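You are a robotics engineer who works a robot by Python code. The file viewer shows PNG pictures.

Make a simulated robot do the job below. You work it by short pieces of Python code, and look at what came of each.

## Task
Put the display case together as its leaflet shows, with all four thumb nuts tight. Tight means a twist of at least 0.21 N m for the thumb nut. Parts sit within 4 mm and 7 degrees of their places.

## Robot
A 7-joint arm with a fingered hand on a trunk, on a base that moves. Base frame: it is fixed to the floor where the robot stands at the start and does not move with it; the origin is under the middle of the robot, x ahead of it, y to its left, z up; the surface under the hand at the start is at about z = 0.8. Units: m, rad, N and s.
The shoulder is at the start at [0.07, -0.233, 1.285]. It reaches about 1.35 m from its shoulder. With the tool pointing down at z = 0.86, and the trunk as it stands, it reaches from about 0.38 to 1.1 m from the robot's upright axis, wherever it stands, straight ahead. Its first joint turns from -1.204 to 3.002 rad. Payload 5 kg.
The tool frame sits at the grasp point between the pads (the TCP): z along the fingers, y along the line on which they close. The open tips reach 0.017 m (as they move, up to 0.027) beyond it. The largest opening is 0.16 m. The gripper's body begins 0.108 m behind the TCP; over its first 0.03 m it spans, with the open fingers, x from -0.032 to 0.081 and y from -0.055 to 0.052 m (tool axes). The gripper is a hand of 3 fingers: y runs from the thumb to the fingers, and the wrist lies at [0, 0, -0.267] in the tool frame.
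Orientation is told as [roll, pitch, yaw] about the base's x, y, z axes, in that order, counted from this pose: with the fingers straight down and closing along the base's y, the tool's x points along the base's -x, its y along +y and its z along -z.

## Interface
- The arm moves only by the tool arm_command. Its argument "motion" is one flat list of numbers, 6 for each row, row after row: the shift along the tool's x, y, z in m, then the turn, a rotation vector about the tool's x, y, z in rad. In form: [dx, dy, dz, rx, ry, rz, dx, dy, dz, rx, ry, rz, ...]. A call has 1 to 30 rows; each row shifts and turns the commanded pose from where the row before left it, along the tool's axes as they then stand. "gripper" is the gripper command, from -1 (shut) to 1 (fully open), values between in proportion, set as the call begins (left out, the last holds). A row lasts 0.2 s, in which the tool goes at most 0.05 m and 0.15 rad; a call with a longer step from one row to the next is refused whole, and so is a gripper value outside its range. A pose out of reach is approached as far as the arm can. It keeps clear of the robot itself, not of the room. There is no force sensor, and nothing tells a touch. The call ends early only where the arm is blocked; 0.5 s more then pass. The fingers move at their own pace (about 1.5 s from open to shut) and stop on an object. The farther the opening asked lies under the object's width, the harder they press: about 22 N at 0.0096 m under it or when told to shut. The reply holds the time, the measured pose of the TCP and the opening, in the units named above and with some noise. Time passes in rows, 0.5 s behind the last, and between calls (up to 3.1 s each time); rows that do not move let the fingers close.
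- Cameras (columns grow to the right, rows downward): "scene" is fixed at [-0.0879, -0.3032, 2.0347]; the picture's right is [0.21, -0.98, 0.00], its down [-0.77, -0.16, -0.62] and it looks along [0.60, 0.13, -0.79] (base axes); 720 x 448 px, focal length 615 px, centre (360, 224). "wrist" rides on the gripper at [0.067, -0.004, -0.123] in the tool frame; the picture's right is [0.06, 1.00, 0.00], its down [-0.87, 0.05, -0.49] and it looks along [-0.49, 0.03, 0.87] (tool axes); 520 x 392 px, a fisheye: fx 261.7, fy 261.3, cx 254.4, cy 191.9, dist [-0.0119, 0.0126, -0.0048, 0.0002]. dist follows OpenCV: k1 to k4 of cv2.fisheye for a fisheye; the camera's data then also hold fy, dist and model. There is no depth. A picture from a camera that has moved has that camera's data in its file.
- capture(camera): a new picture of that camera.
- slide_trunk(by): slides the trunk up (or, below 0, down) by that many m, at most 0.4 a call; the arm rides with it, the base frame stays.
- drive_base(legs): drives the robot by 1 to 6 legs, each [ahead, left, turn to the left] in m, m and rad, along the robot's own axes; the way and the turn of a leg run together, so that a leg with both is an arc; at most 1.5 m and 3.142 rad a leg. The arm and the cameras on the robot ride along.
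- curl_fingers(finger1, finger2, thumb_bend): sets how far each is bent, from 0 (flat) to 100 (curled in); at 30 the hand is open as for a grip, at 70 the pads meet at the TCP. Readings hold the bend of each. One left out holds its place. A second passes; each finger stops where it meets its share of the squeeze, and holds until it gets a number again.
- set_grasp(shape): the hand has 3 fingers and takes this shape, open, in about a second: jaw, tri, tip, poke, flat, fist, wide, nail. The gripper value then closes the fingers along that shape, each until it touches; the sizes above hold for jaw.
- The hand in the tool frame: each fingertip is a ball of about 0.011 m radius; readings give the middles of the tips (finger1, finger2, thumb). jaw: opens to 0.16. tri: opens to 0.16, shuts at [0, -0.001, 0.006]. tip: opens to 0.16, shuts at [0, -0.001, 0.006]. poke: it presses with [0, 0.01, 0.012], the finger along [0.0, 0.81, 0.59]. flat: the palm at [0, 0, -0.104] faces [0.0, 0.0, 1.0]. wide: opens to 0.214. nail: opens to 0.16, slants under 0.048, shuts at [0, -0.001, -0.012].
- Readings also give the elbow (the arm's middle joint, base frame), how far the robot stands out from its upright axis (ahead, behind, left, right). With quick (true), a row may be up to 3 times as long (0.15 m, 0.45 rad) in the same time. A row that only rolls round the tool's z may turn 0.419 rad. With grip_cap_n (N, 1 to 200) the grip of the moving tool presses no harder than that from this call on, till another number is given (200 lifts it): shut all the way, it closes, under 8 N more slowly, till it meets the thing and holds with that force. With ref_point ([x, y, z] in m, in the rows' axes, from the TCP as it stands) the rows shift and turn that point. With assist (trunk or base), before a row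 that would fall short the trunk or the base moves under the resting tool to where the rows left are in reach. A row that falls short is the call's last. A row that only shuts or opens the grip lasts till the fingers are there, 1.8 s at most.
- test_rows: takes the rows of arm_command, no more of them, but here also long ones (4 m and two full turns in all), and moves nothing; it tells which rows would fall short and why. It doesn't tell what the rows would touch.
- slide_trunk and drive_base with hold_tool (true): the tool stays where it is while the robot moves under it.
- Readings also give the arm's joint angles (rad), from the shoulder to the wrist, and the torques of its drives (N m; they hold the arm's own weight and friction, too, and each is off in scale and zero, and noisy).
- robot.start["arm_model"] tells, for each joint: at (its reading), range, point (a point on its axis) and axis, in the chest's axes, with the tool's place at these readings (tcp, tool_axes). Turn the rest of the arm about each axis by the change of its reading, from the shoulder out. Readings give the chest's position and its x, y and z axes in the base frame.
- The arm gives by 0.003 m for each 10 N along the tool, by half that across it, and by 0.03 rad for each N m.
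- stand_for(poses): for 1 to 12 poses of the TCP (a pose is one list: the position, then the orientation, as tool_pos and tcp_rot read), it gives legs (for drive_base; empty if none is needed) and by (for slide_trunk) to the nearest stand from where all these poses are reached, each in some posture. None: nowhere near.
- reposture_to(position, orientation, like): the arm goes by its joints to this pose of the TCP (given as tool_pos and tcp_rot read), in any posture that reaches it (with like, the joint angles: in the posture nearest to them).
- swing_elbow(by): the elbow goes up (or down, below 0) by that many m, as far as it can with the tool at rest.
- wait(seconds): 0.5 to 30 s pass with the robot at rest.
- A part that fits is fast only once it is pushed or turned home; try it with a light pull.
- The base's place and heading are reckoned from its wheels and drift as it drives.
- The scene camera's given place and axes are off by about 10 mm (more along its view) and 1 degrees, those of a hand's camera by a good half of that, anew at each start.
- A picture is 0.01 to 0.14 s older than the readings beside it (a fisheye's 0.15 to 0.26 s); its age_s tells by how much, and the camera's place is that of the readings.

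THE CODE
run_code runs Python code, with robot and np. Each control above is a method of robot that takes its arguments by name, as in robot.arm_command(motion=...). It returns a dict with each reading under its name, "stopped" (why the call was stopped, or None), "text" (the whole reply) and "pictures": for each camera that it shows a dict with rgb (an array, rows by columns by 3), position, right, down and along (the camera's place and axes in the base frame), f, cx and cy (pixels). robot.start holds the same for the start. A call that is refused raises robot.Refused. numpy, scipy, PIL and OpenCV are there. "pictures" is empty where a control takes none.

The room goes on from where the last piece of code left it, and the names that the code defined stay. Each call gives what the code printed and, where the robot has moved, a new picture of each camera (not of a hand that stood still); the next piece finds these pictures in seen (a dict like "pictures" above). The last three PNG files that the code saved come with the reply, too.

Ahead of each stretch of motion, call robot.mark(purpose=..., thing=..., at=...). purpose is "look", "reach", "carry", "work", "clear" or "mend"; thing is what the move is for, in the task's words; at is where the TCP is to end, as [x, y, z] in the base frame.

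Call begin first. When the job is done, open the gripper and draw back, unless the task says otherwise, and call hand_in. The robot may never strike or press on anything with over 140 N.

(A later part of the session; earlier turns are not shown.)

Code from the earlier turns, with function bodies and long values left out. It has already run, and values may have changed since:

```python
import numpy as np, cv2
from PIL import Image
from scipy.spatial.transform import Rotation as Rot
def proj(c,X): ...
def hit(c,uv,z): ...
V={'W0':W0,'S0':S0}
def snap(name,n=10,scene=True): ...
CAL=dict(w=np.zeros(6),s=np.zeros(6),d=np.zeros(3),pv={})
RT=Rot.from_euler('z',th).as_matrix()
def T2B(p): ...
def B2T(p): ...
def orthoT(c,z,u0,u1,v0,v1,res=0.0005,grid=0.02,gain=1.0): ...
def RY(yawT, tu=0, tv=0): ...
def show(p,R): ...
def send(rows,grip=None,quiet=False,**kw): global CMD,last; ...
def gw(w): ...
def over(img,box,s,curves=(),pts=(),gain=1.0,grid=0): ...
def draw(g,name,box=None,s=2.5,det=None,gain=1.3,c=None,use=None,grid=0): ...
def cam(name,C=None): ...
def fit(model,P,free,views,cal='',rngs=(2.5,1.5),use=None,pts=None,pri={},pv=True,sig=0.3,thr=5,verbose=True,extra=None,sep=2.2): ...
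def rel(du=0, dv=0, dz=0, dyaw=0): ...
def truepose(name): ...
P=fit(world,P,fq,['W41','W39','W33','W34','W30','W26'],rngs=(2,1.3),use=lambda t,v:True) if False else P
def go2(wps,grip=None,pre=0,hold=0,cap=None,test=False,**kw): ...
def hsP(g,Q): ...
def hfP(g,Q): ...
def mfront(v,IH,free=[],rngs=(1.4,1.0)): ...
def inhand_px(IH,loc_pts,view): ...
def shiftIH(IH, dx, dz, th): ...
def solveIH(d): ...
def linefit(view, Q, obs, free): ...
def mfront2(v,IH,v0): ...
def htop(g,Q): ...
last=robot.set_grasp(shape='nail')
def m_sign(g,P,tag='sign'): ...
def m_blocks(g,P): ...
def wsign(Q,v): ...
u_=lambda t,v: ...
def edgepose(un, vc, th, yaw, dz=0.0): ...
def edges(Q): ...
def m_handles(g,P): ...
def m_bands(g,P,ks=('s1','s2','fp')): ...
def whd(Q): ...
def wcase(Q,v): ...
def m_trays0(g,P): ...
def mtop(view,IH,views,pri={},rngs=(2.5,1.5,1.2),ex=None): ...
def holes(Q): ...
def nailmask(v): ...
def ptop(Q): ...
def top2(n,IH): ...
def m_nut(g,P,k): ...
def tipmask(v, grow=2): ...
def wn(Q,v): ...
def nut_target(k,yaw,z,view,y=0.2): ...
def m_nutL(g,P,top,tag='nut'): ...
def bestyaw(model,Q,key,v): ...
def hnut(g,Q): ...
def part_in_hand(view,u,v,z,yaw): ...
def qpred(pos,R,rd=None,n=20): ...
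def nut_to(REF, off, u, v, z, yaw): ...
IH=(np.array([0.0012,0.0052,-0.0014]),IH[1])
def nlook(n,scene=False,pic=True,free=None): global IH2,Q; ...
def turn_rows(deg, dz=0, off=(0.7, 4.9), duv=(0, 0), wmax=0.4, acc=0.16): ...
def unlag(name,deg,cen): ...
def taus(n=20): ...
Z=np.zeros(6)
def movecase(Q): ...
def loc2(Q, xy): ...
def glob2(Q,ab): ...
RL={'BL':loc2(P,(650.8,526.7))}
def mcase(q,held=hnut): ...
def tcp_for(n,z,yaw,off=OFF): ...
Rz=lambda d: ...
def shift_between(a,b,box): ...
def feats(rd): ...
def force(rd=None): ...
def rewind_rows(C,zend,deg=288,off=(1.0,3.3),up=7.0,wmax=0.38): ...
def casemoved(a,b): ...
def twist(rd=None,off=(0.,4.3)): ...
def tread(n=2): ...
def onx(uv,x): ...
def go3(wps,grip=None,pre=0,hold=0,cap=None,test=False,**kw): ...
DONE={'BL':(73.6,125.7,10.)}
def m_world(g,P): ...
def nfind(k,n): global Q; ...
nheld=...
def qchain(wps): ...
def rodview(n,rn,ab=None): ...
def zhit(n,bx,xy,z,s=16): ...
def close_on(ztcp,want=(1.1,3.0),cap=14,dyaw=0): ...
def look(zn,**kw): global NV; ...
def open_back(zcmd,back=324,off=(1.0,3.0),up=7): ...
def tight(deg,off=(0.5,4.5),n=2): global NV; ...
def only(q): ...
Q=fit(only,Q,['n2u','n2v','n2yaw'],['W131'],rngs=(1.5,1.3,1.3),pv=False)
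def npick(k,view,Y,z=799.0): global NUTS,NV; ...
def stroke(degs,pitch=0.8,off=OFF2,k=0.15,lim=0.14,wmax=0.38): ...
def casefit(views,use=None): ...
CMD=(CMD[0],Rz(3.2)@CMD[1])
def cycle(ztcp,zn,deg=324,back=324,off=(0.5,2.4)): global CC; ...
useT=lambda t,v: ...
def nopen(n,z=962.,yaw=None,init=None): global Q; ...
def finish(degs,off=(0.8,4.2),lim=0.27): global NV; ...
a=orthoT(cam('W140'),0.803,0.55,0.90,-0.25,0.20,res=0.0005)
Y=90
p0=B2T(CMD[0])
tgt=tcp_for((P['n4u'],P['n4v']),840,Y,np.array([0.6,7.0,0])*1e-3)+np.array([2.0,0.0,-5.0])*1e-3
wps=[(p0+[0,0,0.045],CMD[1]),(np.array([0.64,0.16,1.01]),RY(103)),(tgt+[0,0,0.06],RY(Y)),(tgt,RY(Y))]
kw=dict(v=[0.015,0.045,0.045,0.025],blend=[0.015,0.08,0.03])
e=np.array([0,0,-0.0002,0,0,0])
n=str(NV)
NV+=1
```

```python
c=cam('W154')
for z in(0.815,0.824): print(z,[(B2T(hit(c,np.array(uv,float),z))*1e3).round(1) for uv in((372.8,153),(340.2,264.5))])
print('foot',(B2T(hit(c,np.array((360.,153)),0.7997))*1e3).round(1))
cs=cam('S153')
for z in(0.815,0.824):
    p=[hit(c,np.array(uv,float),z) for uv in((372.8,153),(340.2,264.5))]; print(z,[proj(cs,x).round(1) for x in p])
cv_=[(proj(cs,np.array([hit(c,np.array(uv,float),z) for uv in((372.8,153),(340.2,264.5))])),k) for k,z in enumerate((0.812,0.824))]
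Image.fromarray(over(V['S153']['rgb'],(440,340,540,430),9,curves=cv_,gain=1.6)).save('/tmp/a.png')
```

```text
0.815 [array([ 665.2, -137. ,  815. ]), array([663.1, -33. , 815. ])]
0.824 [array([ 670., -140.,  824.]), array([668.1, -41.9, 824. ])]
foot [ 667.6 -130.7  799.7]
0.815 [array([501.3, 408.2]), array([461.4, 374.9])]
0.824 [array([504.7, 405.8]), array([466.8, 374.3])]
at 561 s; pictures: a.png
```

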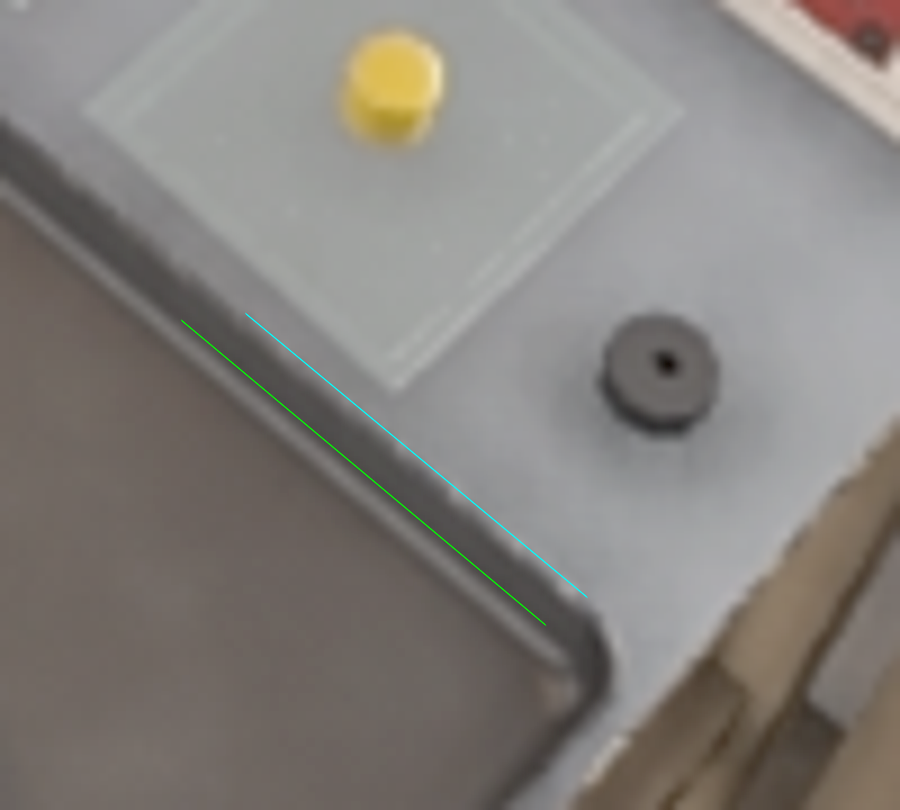

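```python
q,R=nut_to((CMD,truepose('W154')),np.array([0.6,6.8,0])*1e-3,P['n4u'],P['n4v'],800.0,91.5); R=Rz(1.4)@CMD[1]
go2([(q+[0,0,0.014],R),(q,R)],grip=gw(0.0315),v=[0.012,0.005],blend=0.004,hold=2); f=force(); print(f)
n=str(NV); NV+=1; snap(n,scene=False); tipmask('W'+n); nfind('n4',n); tp,tR=truepose('W'+n)
print('nut in hand',(tR.T@(T2B(np.array([P['n4u'],P['n4v'],799.7])*1e-3)-tp)*1e3).round(2))
```

```text
t 562.8 cmd  uvz [ 739.5 -118.1  793.2] yaw 91.40 zaxis(u,v) [ 0.5 -0.9] mrad
   meas uvz [ 741.4 -117.8  801.5] yaw 91.43 zaxis(u,v) [ 1.5 -0.8] mrad w 0.0309 bend [67.0, 67.0, 53.0]
   q [0.665, 1.897, -1.768, 1.079, -0.621, 0.67, -1.154] tau [-6.19, 73.82, 7.63, -12.96, -0.07, -0.2, 0.11]
(array([0.1, 0.7, 0.2]), 0.03, array([ 1.7, -0.2, -0.7, -0.5, -0.1,  0.1, -0.4]))
n4u 733.41(0.73), n4v -120.30(0.74), n4yaw 30.17(0.79)
   W155 n 103 med 0.16 in 0.90 [ 0.  -0.4  0.7  0.6 -0.1 -0.1]
uvz [ 739.6 -119.2  799.8] yaw 91.16 zaxis(u,v) [2.5 1.7] mrad
nut in hand [1.01 6.2  0.08]
at 563 s; pictures: scene, wrist, a.png
```

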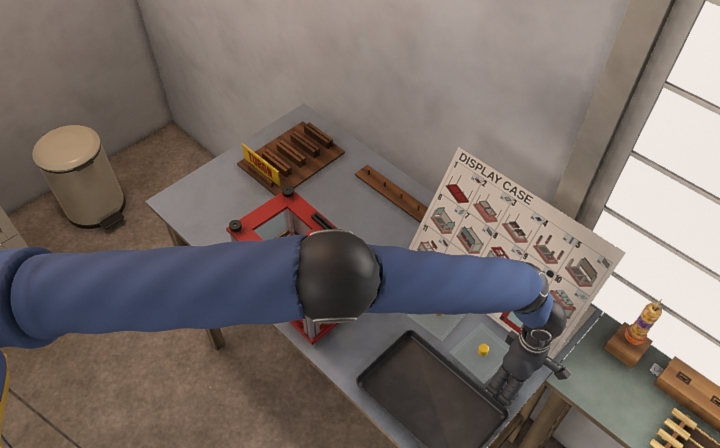

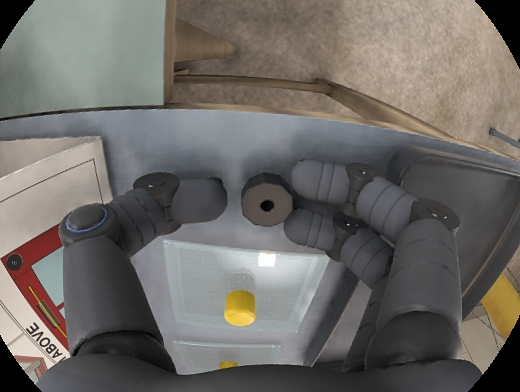

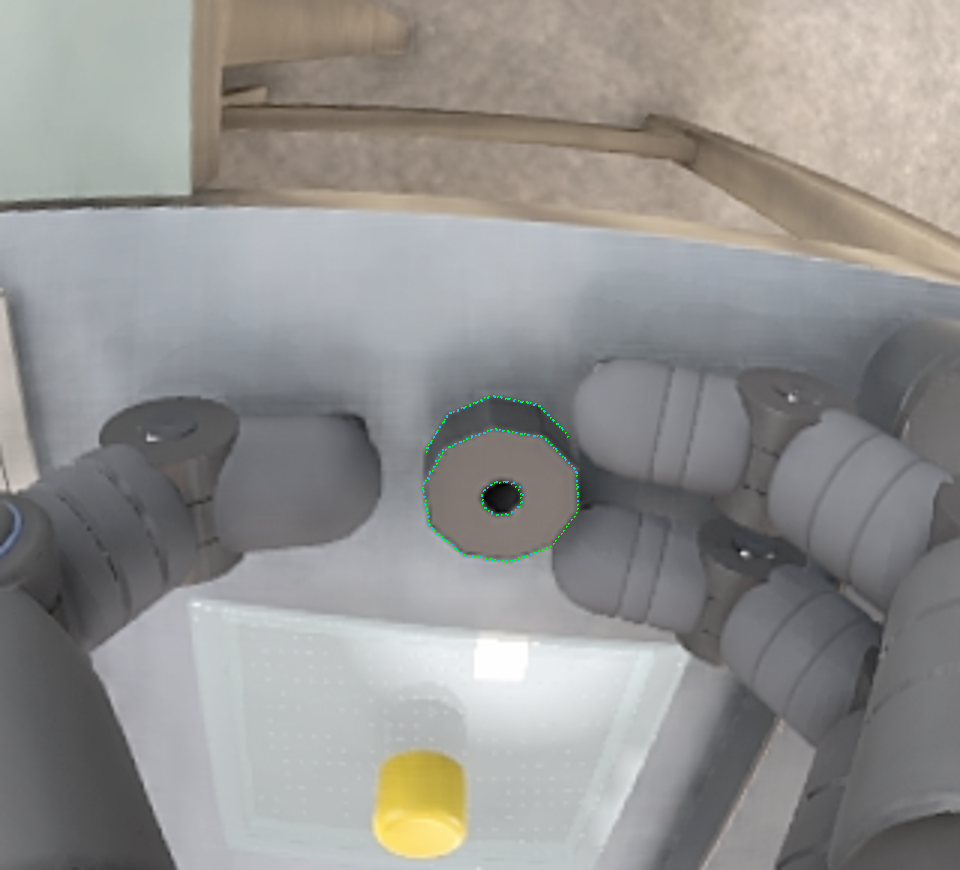

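```python
send([np.array([0.0003,0,0.0007,0,0,0]),Z,Z,Z],-1,grip_cap_n=14,quiet=True); print(last['t'],force(),last['fingertips'],last['gripper_width'])
n=str(NV); NV+=1; snap(n,scene=False); tipmask('W'+n); NUTS=''; nheld(n,z0=799.7,sz=0.2,ih=(0.6,3.3,0),yaw=86)
RODN='FR'; r=glob2(P,RL[RODN]); p0=B2T(CMD[0]); print(r)
for Y in (190,205,220):
    tgt=tcp_for(r,1003,Y,IH[0]); w=[(np.array([0.70,-0.06,0.95]),RY(110)),(np.array([0.6,0.12,1.01]),RY(160)),(tgt,RY(Y))]
    print(Y,qchain(w),qchain(w+[(tgt,RY(Y-108)),(tgt,RY(Y-216)),(tgt,RY(Y-320))]))
```

```text
564.3 (array([ 0.2, -0.4, -1.1]), 0.02, array([ 1.5,  0. ,  0.1,  0. , -0.3, -0.1, -0.3])) [[0.0142, 0.0188, -0.0118], [-0.015, 0.0179, -0.0116], [0.0001, -0.0209, -0.0132]] 0.0173
hu 735.35(0.73), hv -116.73(0.77), hz 799.73(0.20), hyaw 84.49(1.30)
   W156 n 61 med 0.42 in 0.59 [ 0.  -0.2  0.3  0.3  0.   0. ]
tool uvz [ 738.8 -116.7  799.9] yaw 91.08 zaxis(u,v) [2.4 1.9] mrad in hand [-0.05  3.43  0.2 ] on frame [ 170.5  -500.22] hand-nut yaw 6.6
[501.41567002 263.91481681]
190 [ 0.27  2.48 -1.15  2.25 -0.53  0.32 -2.2 ] [ 0.68  2.33 -1.15  2.23 -0.98  0.27  3.32]
205 [ 0.23  2.49 -1.16  2.25 -0.49  0.32 -2.45] [ 0.64  2.35 -1.15  2.24 -0.95  0.27  3.06]
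220 [ 0.2   2.5  -1.17  2.25 -0.45  0.33 -2.71] [ 0.62  2.36 -1.15  2.24 -0.92  0.28  2.8 ]
at 564 s; pictures: scene, wrist, a.png
```

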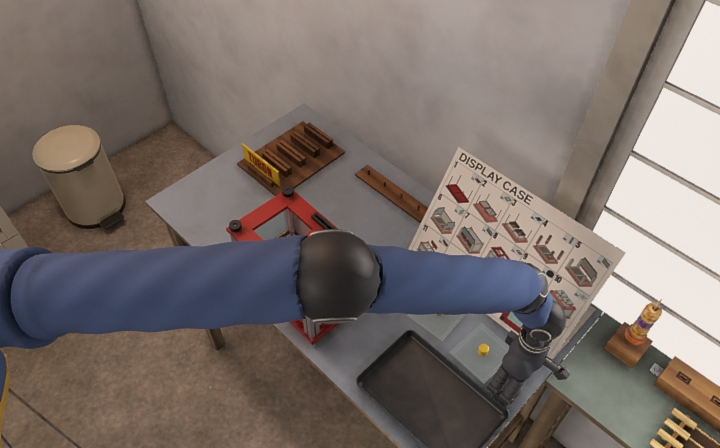

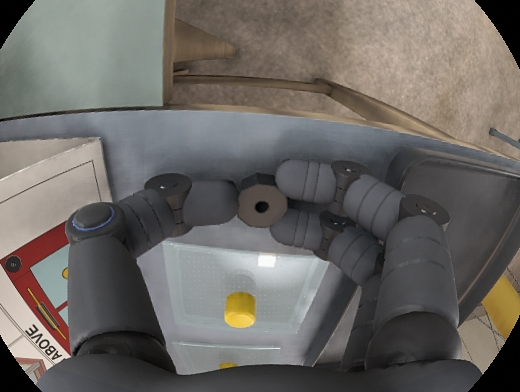

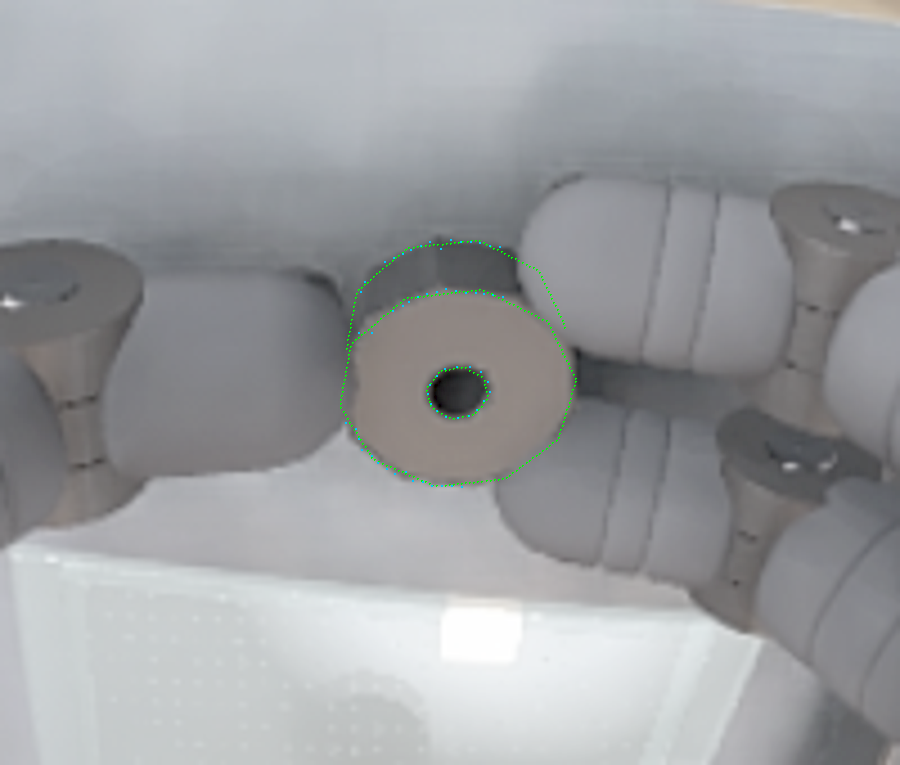

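```python
Y=214; ERR=np.array([1.0,1.0,-5.0])*1e-3; tgt=tcp_for(r,1003,Y,IH[0])+ERR
wps=[(p0+[0,0,0.03],CMD[1]),(np.array([0.71,-0.08,0.93]),RY(108)),(np.array([0.59,0.12,1.015]),RY(165)),(tgt+[0,0,0.010],RY(Y-3)),(tgt,RY(Y))]
kw=dict(v=[0.008,0.045,0.045,0.045,0.012],blend=[0,0.05,0.06,0.01])
go3(wps,test=True,**kw)
robot.mark(purpose='carry',thing='thumb nut',at=[float(x) for x in T2B(tgt)])
go3(wps,hold=2,**kw); print(last["joints allow a turn about the tool's z of"])
n=str(NV); NV+=1; snap(n); tipmask('W'+n); nheld(n,ih=IH[0]*1e3,sz=1.0,pic=False,yaw=Y+13); print(n,last['fingertips'])
rodview(n,RODN)
Image.fromarray(draw(mcase(Q),'W'+n,(60,20,460,330),2.5,det=fit.D['W'+n],gain=1.5)).save('/tmp/b.png')
```

```text
22 {} every row is in reach
fingertips at the last pose, as now bent (base frame): [[0.581, -0.069, 1.017], [0.551, -0.07, 1.017], [0.566, -0.031, 1.019]]
t 569.1 cmd  uvz [500.5 267.8 998.2] yaw -146.00 zaxis(u,v) [0.5 0.9] mrad
   meas uvz [ 499.   270.5 1006.2] yaw -145.61 zaxis(u,v) [3.2 4. ] mrad w 0.0155 bend [72.0, 72.0, 56.0]
   q [0.335, 2.471, -1.147, 2.26, -0.604, 0.318, -2.628] tau [-1.53, 53.6, 9.36, -8.46, 0.07, 0.05, 0.17]
[5.585, -0.349]
hu 498.66(0.24), hv 269.50(0.19), hz 1004.97(0.42), hyaw 226.79(1.02)
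   W157 n 375 med 0.21 in 0.83 [-2.6 -1.5  1.2 -0.3 -2.3 -1.3]
tool uvz [ 496.4  271.2 1004.6] yaw -145.81 zaxis(u,v) [-1.3  6.1] mrad in hand [ 0.93  2.63 -0.35] on frame [ -76.55 -120.54] hand-nut yaw -12.6
157 [[0.0159, 0.017, -0.0122], [-0.0148, 0.0168, -0.0119], [-0.0002, -0.0204, -0.0133]]
box (np.int64(251), np.int64(149), np.int64(283), np.int64(181))
at 569 s; pictures: scene, wrist, a.png, b.png
```

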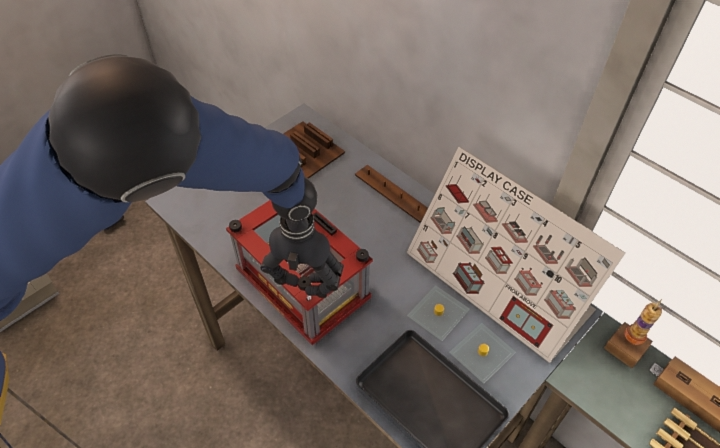

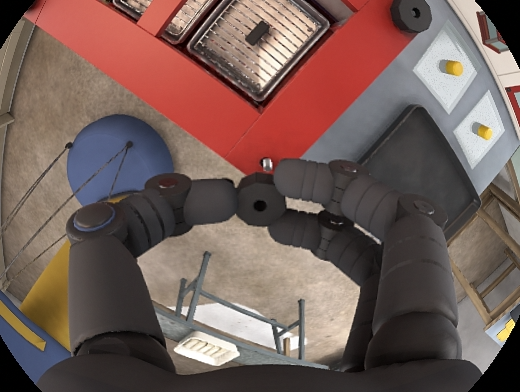

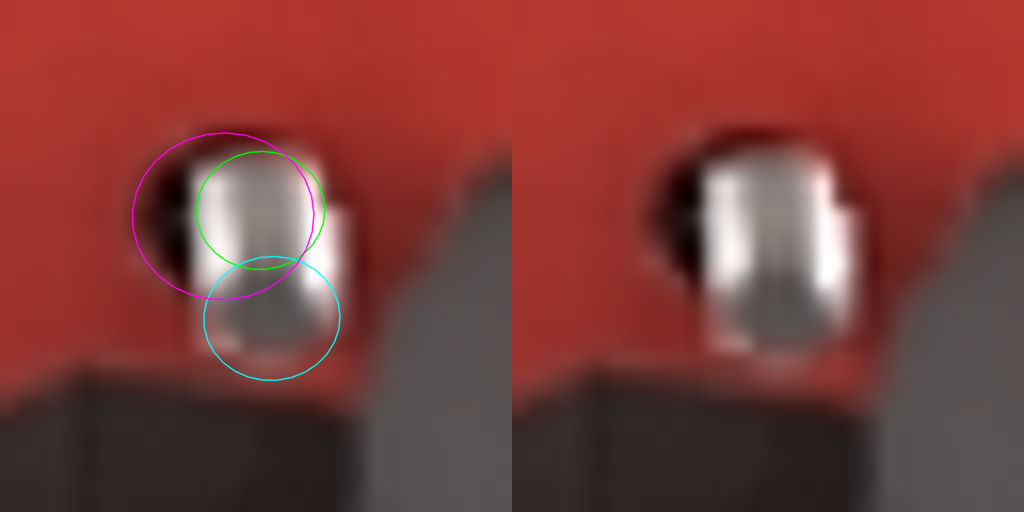

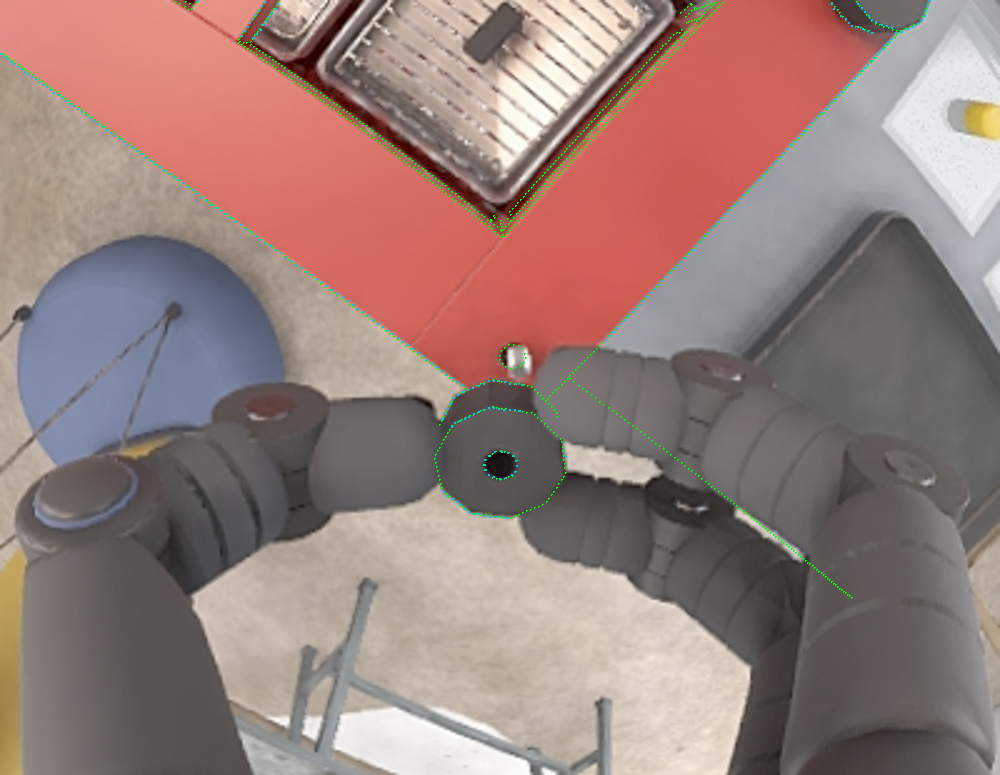

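```python
OI=np.array([0.7,2.65,0.1])*1e-3; RL['FR']=np.array([-73.65,-125.9]); r=glob2(P,RL[RODN])
tp,tR=truepose('W157'); d=np.r_[r,974.5]-B2T(tp+tR@OI)*1e3; print(d)
q,R=rel(*d); R=Rot.from_rotvec(RT@np.array([-0.003,0,0])).as_matrix()@R; print(show(T2B(q),R))
go2([(q+[0,0,0.008],R),(q,R)],v=[0.012,0.005],blend=0.003,hold=2)
n=str(NV); NV+=1; snap(n,scene=False); tipmask('W'+n); CAL['pv']['W'+n]=CAL['pv']['W157'].copy(); nheld(n,ih=OI*1e3,sz=0.2,yaw=227); print(RL[RODN])
```

```text
[  2.93284199  -5.29332965 -30.02100399]
uvz [503.5 262.5 968.2] yaw -146.00 zaxis(u,v) [ 0.5 -2.1] mrad
t 570.4 cmd  uvz [503.5 262.5 968.2] yaw -146.00 zaxis(u,v) [ 0.5 -2.1] mrad
   meas uvz [503.2 264.3 976.9] yaw -145.66 zaxis(u,v) [4.6 0.1] mrad w 0.0155 bend [72.0, 72.0, 56.0]
   q [0.326, 2.423, -1.176, 2.25, -0.59, 0.262, -2.635] tau [-1.13, 55.86, 9.19, -6.35, 0.1, -0.09, 0.16]
hu 501.26(0.14), hv 263.98(0.11), hz 975.18(0.18), hyaw 226.01(1.04)
   W158 n 630 med 0.20 in 0.88 [-2.9 -0.4  1.7 -0.6 -2.7 -1. ]
tool uvz [499.3 265.7 975.3] yaw -145.96 zaxis(u,v) [2.9 0.3] mrad in hand [0.68 2.56 0.07] on frame [ -73.81 -125.99] hand-nut yaw -12.0
[ -73.65 -125.9 ]
at 570 s; pictures: scene, wrist, a.png
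```

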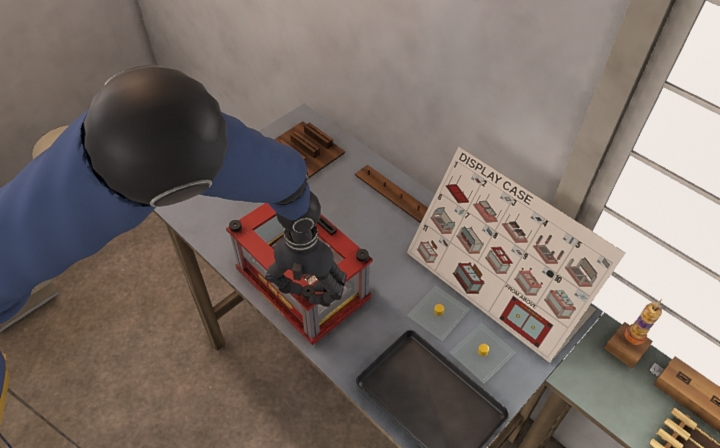

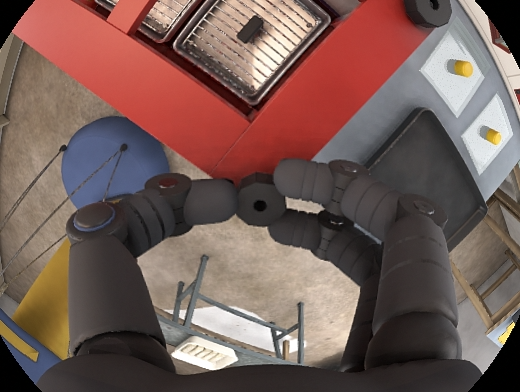

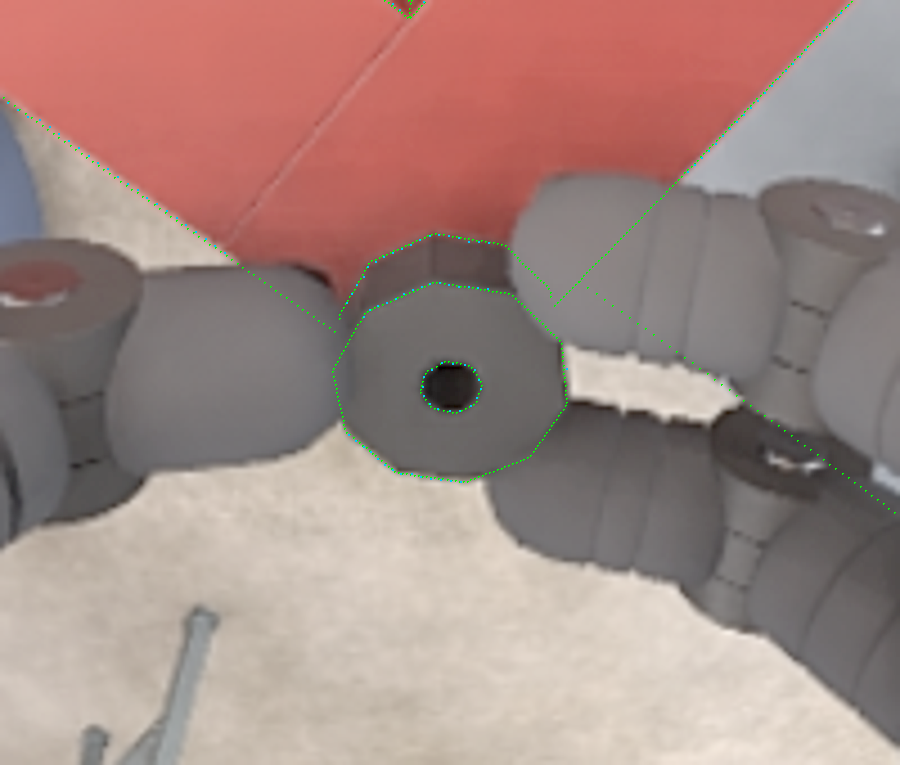

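```python
go2([rel(0.15,0.1,-12.8)],v=0.003,hold=2); f=force()[0]; print(f)
n=str(NV); NV+=1; snap(n,scene=False); tipmask('W'+n); CAL['pv']['W'+n]=CAL['pv']['W158'].copy(); nheld(n,ih=OI*1e3,sz=0.7,yaw=227)
if 2.5<f[2]<10 and Q['hz']<965.2:
    robot.mark(purpose='work',thing='thumb nut',at=[float(x) for x in CMD[0]])
    CC=B2T(CMD[0]+CMD[1]@np.array([0.7,2.6,0])*1e-3)[:2]*1e3+f[:2]*0.2; zc=B2T(CMD[0])[2]*1e3
    ok=stroke([153,153],pitch=0.5,off=(0.5,2.4),lim=0.2); print(last['joint angles'],last["joints allow a turn about the tool's z of"])
```

```text
t 571.9 cmd  uvz [503.6 262.6 955.4] yaw -146.00 zaxis(u,v) [ 0.5 -2.1] mrad
   meas uvz [504.  264.8 963.8] yaw -145.55 zaxis(u,v) [ 5.7 -1.5] mrad w 0.0124 bend [73.0, 73.0, 57.0]
   q [0.325, 2.402, -1.187, 2.246, -0.585, 0.241, -2.637] tau [-1.98, 53.54, 7.65, -6.46, -0.4, -0.27, -0.03]
[-0.2  1.4  5.1]
hu 501.34(0.21), hv 263.95(0.17), hz 963.53(0.41), hyaw 228.45(1.32)
   W159 n 602 med 0.16 in 0.80 [-2.9 -0.7  1.5  0.4 -2.4  0.4]
tool uvz [499.7 265.9 963. ] yaw -145.88 zaxis(u,v) [5.5 1.6] mrad in hand [ 0.23  2.56 -0.52] on frame [ -73.72 -126.02] hand-nut yaw -14.3
t 574.3 uvz [507.7 260.4 955.2] yaw 61.00 zaxis(u, F [-6.3 -0.7  3.9] twist -0.01 q7 -0.01 w 0.0124
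t 576.6 uvz [502.  260.6 955. ] yaw -92.00 zaxis(u F [-1.3  6.2  0.4] twist 0.0 q7 2.634 w 0.0123
[0.75, 2.285, -1.229, 2.236, -1.004, 0.183, 2.634] [0.349, -5.76]
at 577 s; pictures: scene, wrist, a.png
```

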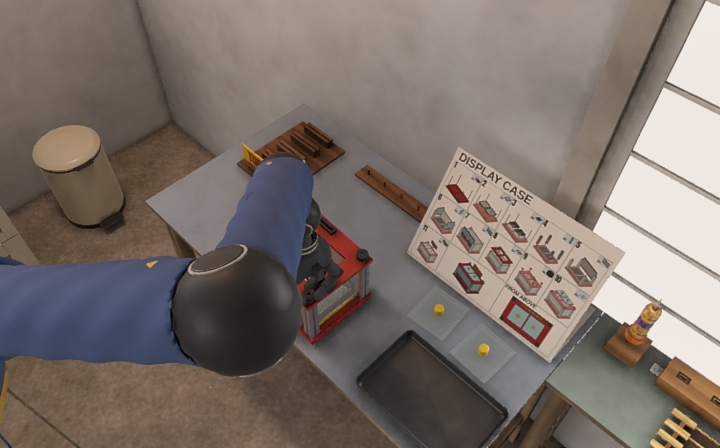

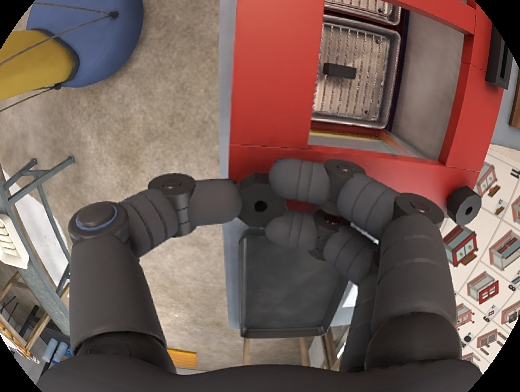

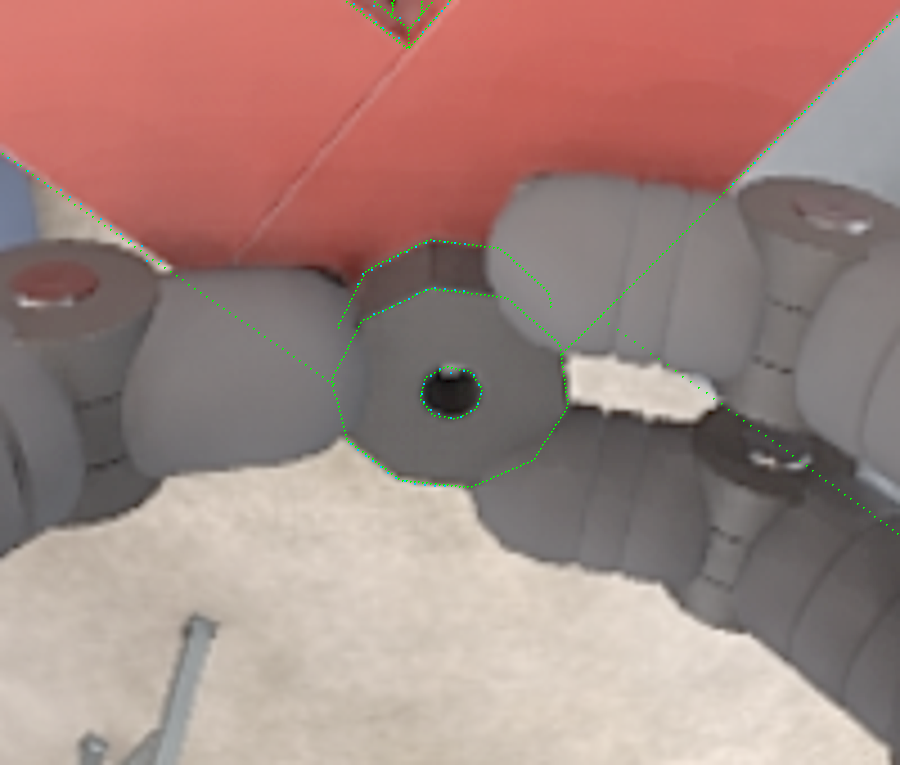

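```python
ok=open_back(zc+0.3,back=306); look(963.3); casemoved('S157','S%d'%(NV-1))
if ok: ok=cycle(962.3,962.7,deg=306,back=306,off=(0.4,2.2)); print(last['joint angles']); casemoved('S%d'%(NV-2),'S%d'%(NV-1))
```

```text
t 582.3 open: F [-0.4  0.1 -0.5]
hu 501.60(0.15), hv 264.48(0.12), hz 963.64(0.29), hyaw 30.22(0.73)
   W160 n 666 med 0.14 in 0.86 [-0.1 -0.2  1.9  0.1 -0.4 -0.7]
tool uvz [499.  265.9 962.1] yaw -146.04 zaxis(u,v) [ 0.9 -1.2] mrad in hand [ 1.33  2.6  -1.57] on frame [ -73.48 -125.48] hand-nut yaw 3.7 pre [0.1 3.6 0. ]
[('FL', array([ 0.1, -0. ])), ('BR', array([-0. , -0.1])), ('FR', array([0.1, 4.1]))]
t 585.3 closed: w 0.016 F [ 0.6 -3.3 -2.1] dz -0.2
t 589.2 uvz [502.5 261.  955.6] yaw -92.00 zaxis(u F [-3.  -1.2 -2.9] twist 0.03 q7 2.639 w 0.0158
[0.745, 2.286, -1.227, 2.236, -0.998, 0.188, 2.639]
t 594.7 open: F [ 0.3  0.  -0.4]
hu 501.82(0.15), hv 264.47(0.13), hz 963.17(0.29), hyaw 14.04(0.77)
   W161 n 676 med 0.16 in 0.83 [ 0.1 -0.3  0.3  0.2 -0.9  0.7]
tool uvz [499.5 267.1 963.4] yaw -146.03 zaxis(u,v) [ 1.6 -1.8] mrad in hand [0.42 3.51 0.26] on frame [ -73.26 -125.49] hand-nut yaw -16.1 pre [-0.7  2.7  0. ]
[0.33, 2.4, -1.18, 2.246, -0.597, 0.246, -2.632]
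[('FL', array([0., 0.])), ('BR', array([-0.,  0.])), ('FR', array([-0., -0.]))]
at 595 s; pictures: scene, wrist, a.png
```

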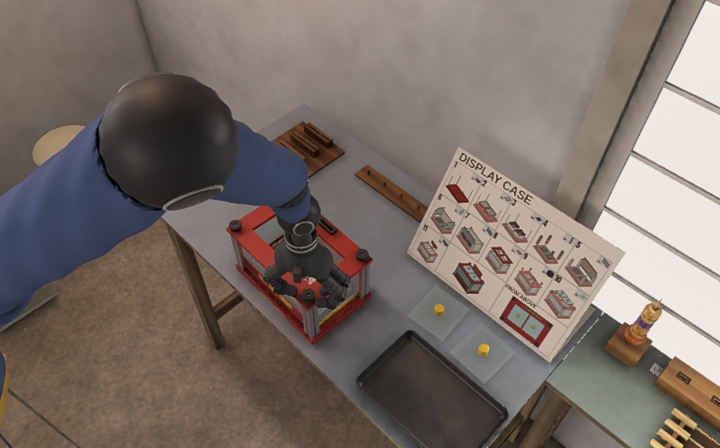

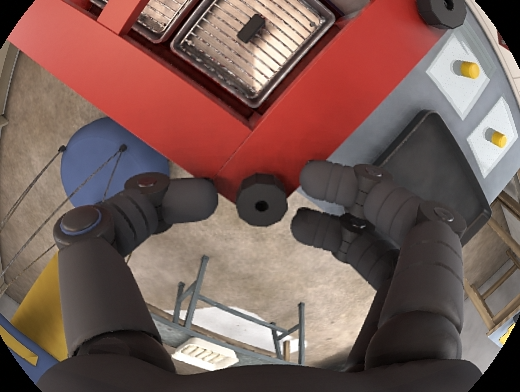

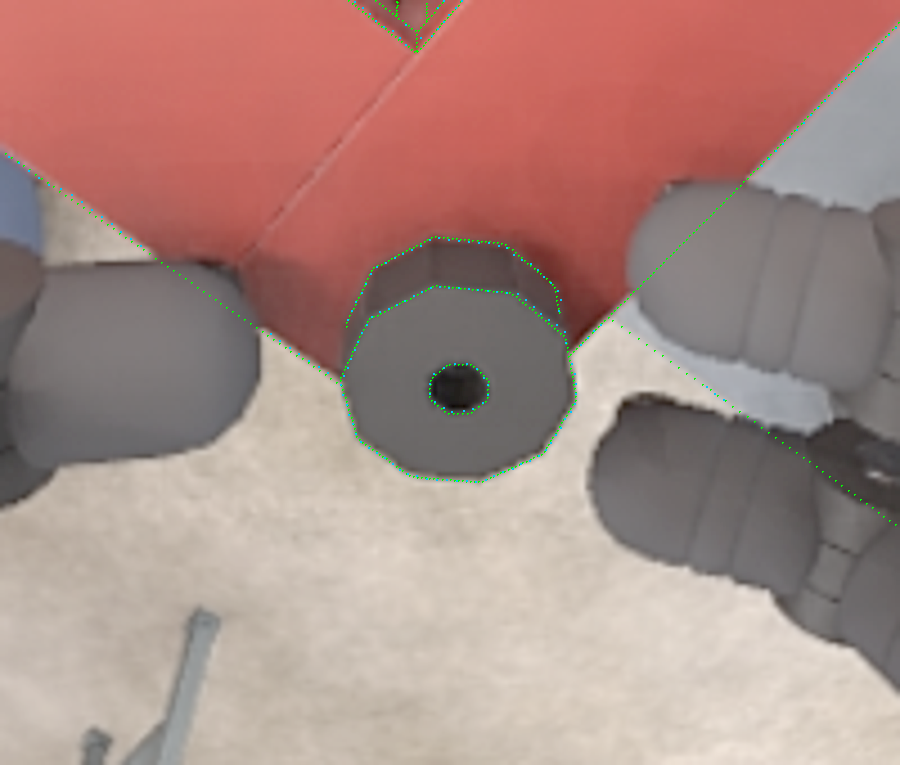

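```python
ok=cycle(962.1,962.3,deg=306,back=306,off=(0.4,2.2))
if ok: ok=cycle(962.0,961.6,deg=306,back=306,off=(0.4,2.2))
if ok and close_on(961.8):
    zc=B2T(CMD[0])[2]*1e3; CC=B2T(CMD[0]+CMD[1]@np.array([1.0,3.0,0])*1e-3)[:2]*1e3
    ok=stroke([306],off=(0.4,2.2),lim=0.16); print(ok)
casemoved('S161','S%d'%(NV-1))
```

```text
t 597.2 closed: w 0.0156 F [2.3 0.1 1.2] dz 1.3
t 601.1 uvz [502.6 260.8 954.5] yaw -92.00 zaxis(u F [-2.1  2.7 -3.7] twist 0.04 q7 2.646 w 0.0149
[0.742, 2.283, -1.223, 2.234, -1.002, 0.19, 2.646]
t 606.8 open: F [-0.4 -0.4  0.7]
hu 501.32(0.25), hv 265.20(0.19), hz 962.60(0.46), hyaw 33.55(1.19)
   W162 n 372 med 0.27 in 0.60 [-0.9 -0.3  0.5 -0.4 -2.1  1.4]
tool uvz [501.4 265.9 963.1] yaw -145.95 zaxis(u,v) [3.3 1.5] mrad in hand [-0.47  0.49  0.48] on frame [ -73.78 -124.77] hand-nut yaw 0.5 pre [0.6 1.  0. ]
t 608.7 closed: w 0.0179 F [ 1.5 -0.1  0.7] dz 1.1
t 612.7 uvz [500.3 261.8 953.6] yaw -92.00 zaxis(u F [ 1.9 -2.5 -1.8] twist -0.03 q7 2.646 w 0.0171
[0.742, 2.286, -1.229, 2.238, -0.998, 0.19, 2.646]
t 618.2 open: F [ 0.2 -0.1  0. ]
hu 501.70(0.14), hv 264.57(0.12), hz 961.47(0.28), hyaw 16.95(0.74)
   W163 n 688 med 0.19 in 0.89 [-0.1 -0.7  1.5 -0.4 -0.8  0.3]
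tool uvz [497.  266.2 961.8] yaw -145.99 zaxis(u,v) [2.9 0.4] mrad in hand [3.   4.   0.34] on frame [ -73.39 -125.39] hand-nut yaw 17.1 pre [-0.6  3.5  0. ]
t 619.5 closed: w 0.0179 F [0.9 0.2 0. ] dz 0.0
t 623.3 uvz [501.9 262.  953.8] yaw -92.00 zaxis(u F [ 1.4  2.4 -3.5] twist 0.18 q7 2.635 w 0.015
False
[('FL', array([ 0., -0.])), ('BR', array([-0.,  0.])), ('FR', array([-0.3, -0.4]))]
at 623 s; pictures: scene, wrist, a.png
```

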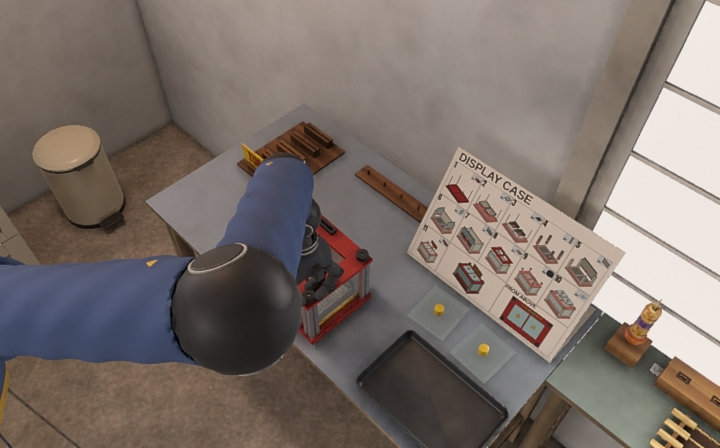

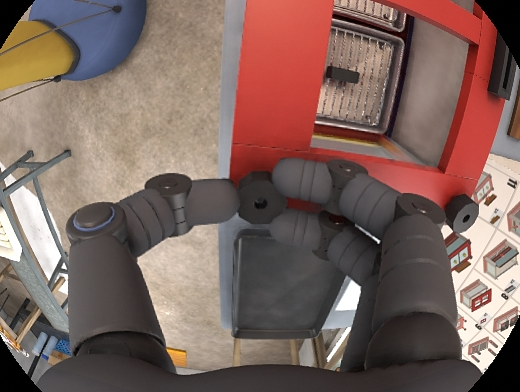

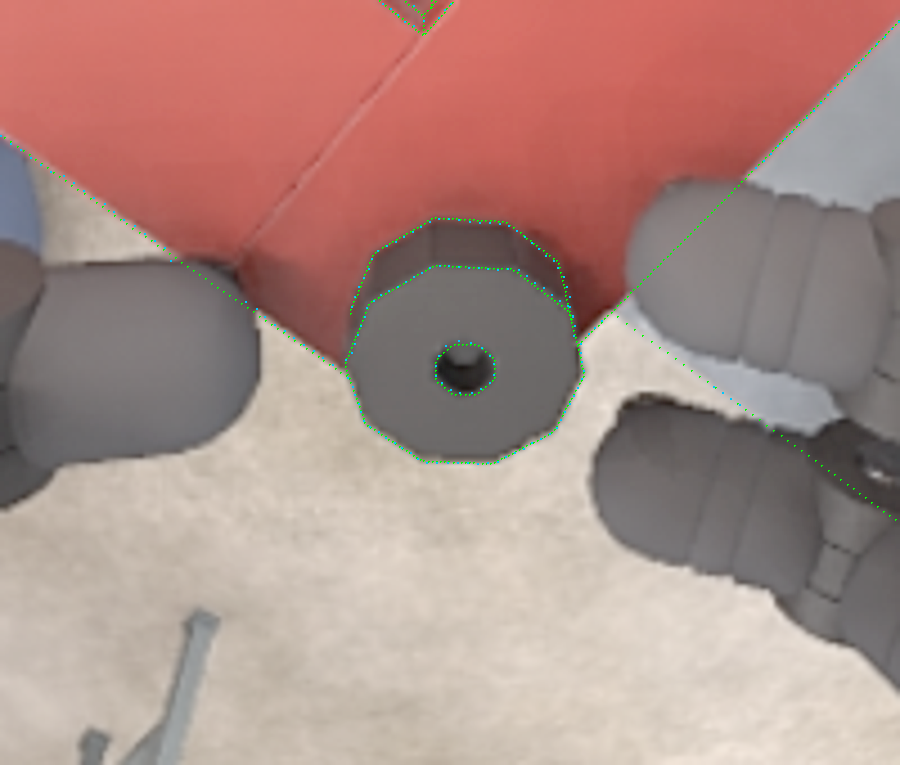

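```python
open_back(zc-2.0,back=216,off=(1.3,4.3)); look(960.3)
```

```text
t 628.2 open: F [-0.   0.2 -0.4]
hu 502.00(0.15), hv 263.82(0.15), hz 961.67(0.31), hyaw 5.01(0.86)
   W164 n 1064 med 0.18 in 0.85 [-0.6  0.1  1.5  0.1  2.5  0.9]
tool uvz [505.2 269.9 962.1] yaw 123.91 zaxis(u,v) [ 1.5 -1.1] mrad in hand [3.29 6.06 0.39] on frame [ -73.06 -126.12] hand-nut yaw 10.9 pre [-0.2  1.5  0. ]
at 628 s; pictures: scene, wrist, a.png
```

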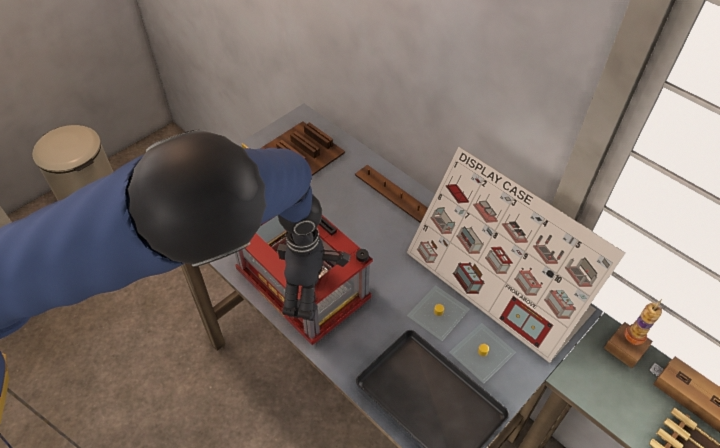

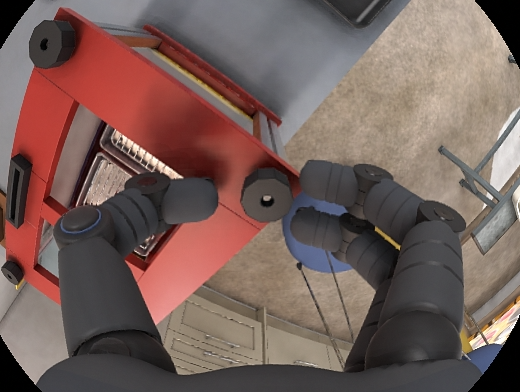

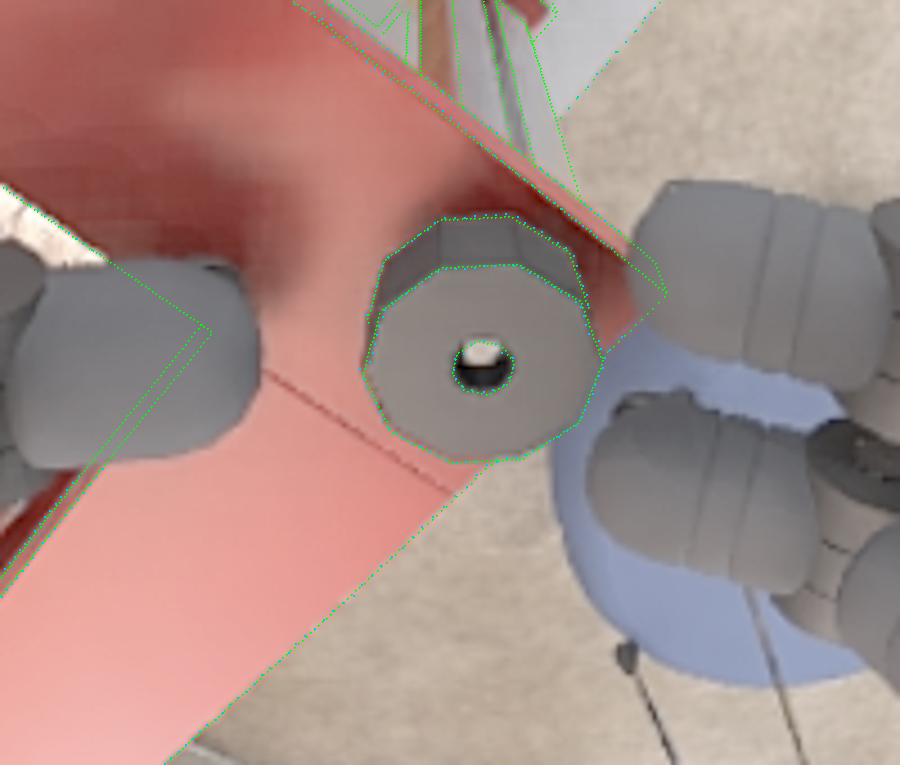

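```python
if close_on(959.4,want=(1.8,4.5),cap=200): finish([50,30],lim=0.3)
```

```text
t 629.5 closed: w 0.0215 F [0.2 0.4 1.3] dz 2.7
uvz [508.6 260.4 950.2] yaw 74.00 zaxis(u, [ 2.   0.2 -2.2] 0.31
t 631.6 twist [np.float64(0.31), np.float64(0.06), np.float64(0.15)] F [ 1.7  0.5 -0.6] [[0.0154, 0.0157, -0.0132], [-0.015, 0.0149, -0.0131], [0.0, -0.0152, -0.015]] 0.011
uvz [508.1 258.4 950.1] yaw 44.00 zaxis(u, [-0.9 -0.8  1.8] 0.21
t 634.0 twist [np.float64(0.21), np.float64(0.33), np.float64(0.28)] F [-1.2 -0.8  1.8] [[0.0154, 0.0157, -0.0132], [-0.015, 0.0149, -0.0131], [0.0, -0.0152, -0.015]] 0.0107
hu 501.27(0.27), hv 264.30(0.27), hz 960.58(0.61), hyaw -2.21(1.52)
   W165 n 582 med 0.12 in 0.88 [ 0.4  0.3  1.8  1.  -0.1  1.5]
tool uvz [506.8 260.9 958.6] yaw 44.66 zaxis(u,v) [ 4.1 -4.9] mrad in hand [ 1.5   6.28 -1.99] on frame [ -73.81 -125.67] hand-nut yaw 10.9 pre [0.4 0.4 0. ]
at 634 s; pictures: scene, wrist, a.png
```

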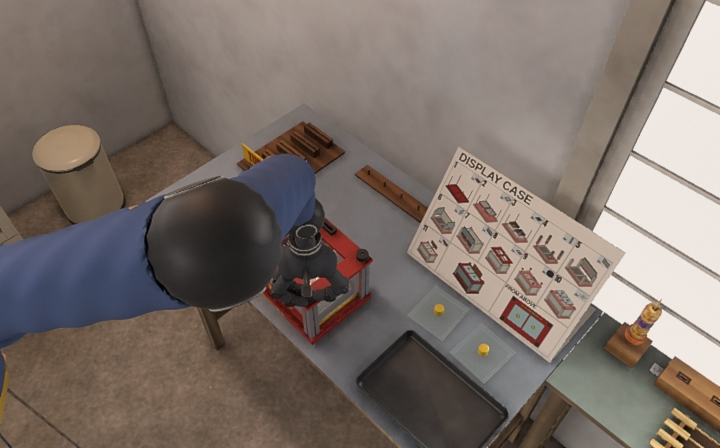

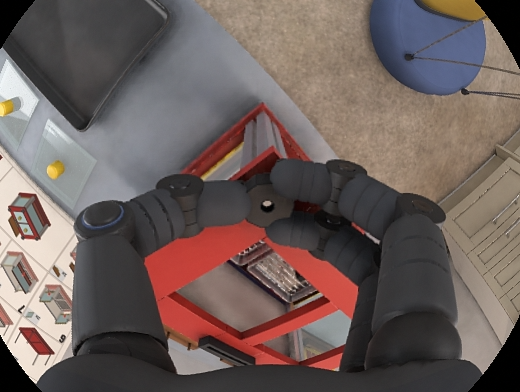

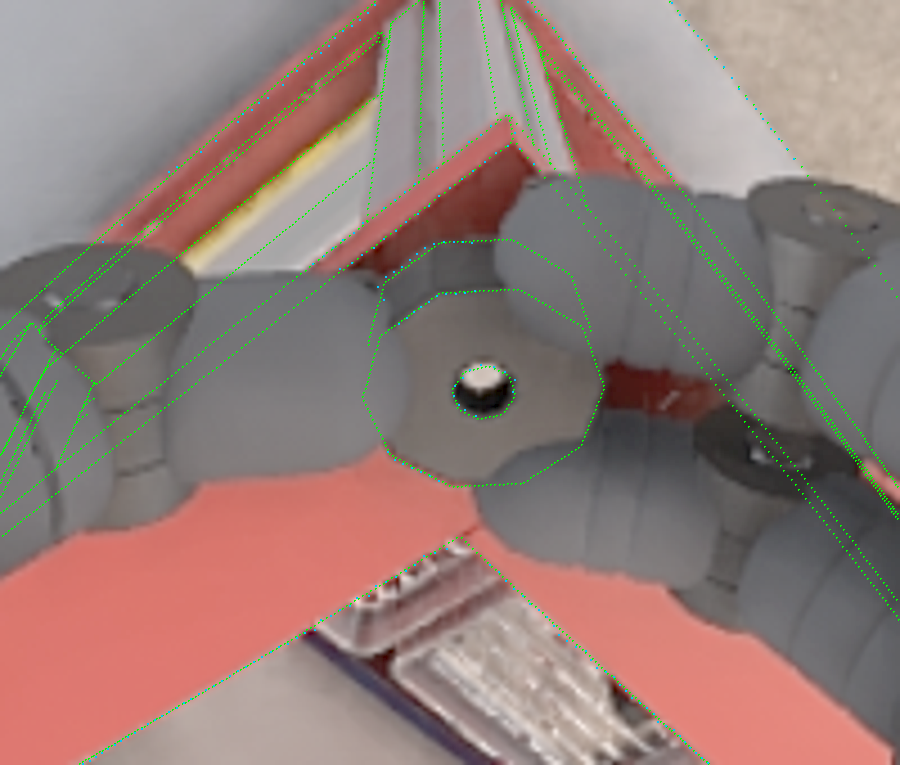

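```python
DONE['FR']=(-73.5,-125.7,-2.2); tp,tR=truepose('W165'); ERRV=B2T(CMD[0])-B2T(tp); print(ERRV*1e3)
RODN='FL'; dFL=DONE.pop('FL'); r=glob2(P,RL[RODN]); p0=B2T(CMD[0]); Y=82
tgt=tcp_for(r,982,Y,np.array([1.5,4.5,0])*1e-3)+np.array([2.0,-1.5,-6.5])*1e-3
robot.mark(purpose='clear',thing='thumb nut',at=[float(x) for x in T2B(p0+[0,0,0.04])])
e=np.array([0,0,-0.0002,0,0,0]); send([e,e],gw(0.040),quiet=True); print(last['t'],last['gripper_width'],force())
robot.mark(purpose='reach',thing='thumb nut',at=[float(x) for x in T2B(tgt)])
go3([(p0+[0,0,0.045],CMD[1]),(tgt+[0,0,0.022],RY(Y)),(tgt,RY(Y))],v=[0.015,0.045,0.012],blend=[0.018,0.018],hold=2)
look(960.3)
```

```text
[ 1.34938098 -2.45602758 -8.52354591]
635.8 0.0406 (array([-0.2,  0.4,  1.1]), -0.13, array([-0.8,  0.1,  0.5,  0.4, -0. , -0.2,  1.2]))
t 639.6 cmd  uvz [512.4 513.7 975.5] yaw 82.00 zaxis(u,v) [ 0.4 -0.9] mrad
   meas uvz [509.2 516.4 985.2] yaw 82.32 zaxis(u,v) [ 5.5 -0.6] mrad w 0.0403 bend [64.0, 64.0, 50.0]
   q [0.175, 2.07, -0.443, 2.292, -1.068, 0.204, 0.119] tau [10.52, 58.17, 14.1, -4.94, 0.02, 0.0, -0.11]
hu 505.55(0.10), hv 513.58(0.21), hz 961.32(0.41), hyaw 6.26(1.01)
   W166 n 816 med 0.20 in 0.84 [-0.2 -0.3  1.   0.   1.1  0.2]
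tool uvz [510.1 519.3 984.2] yaw 82.16 zaxis(u,v) [ 4.8 -2.3] mrad in hand [ 6.2   3.88 22.91] on frame [-76.28 123.63] hand-nut yaw 3.9 pre [3.8 1.8 0. ]
at 640 s; pictures: scene, wrist, a.png
```

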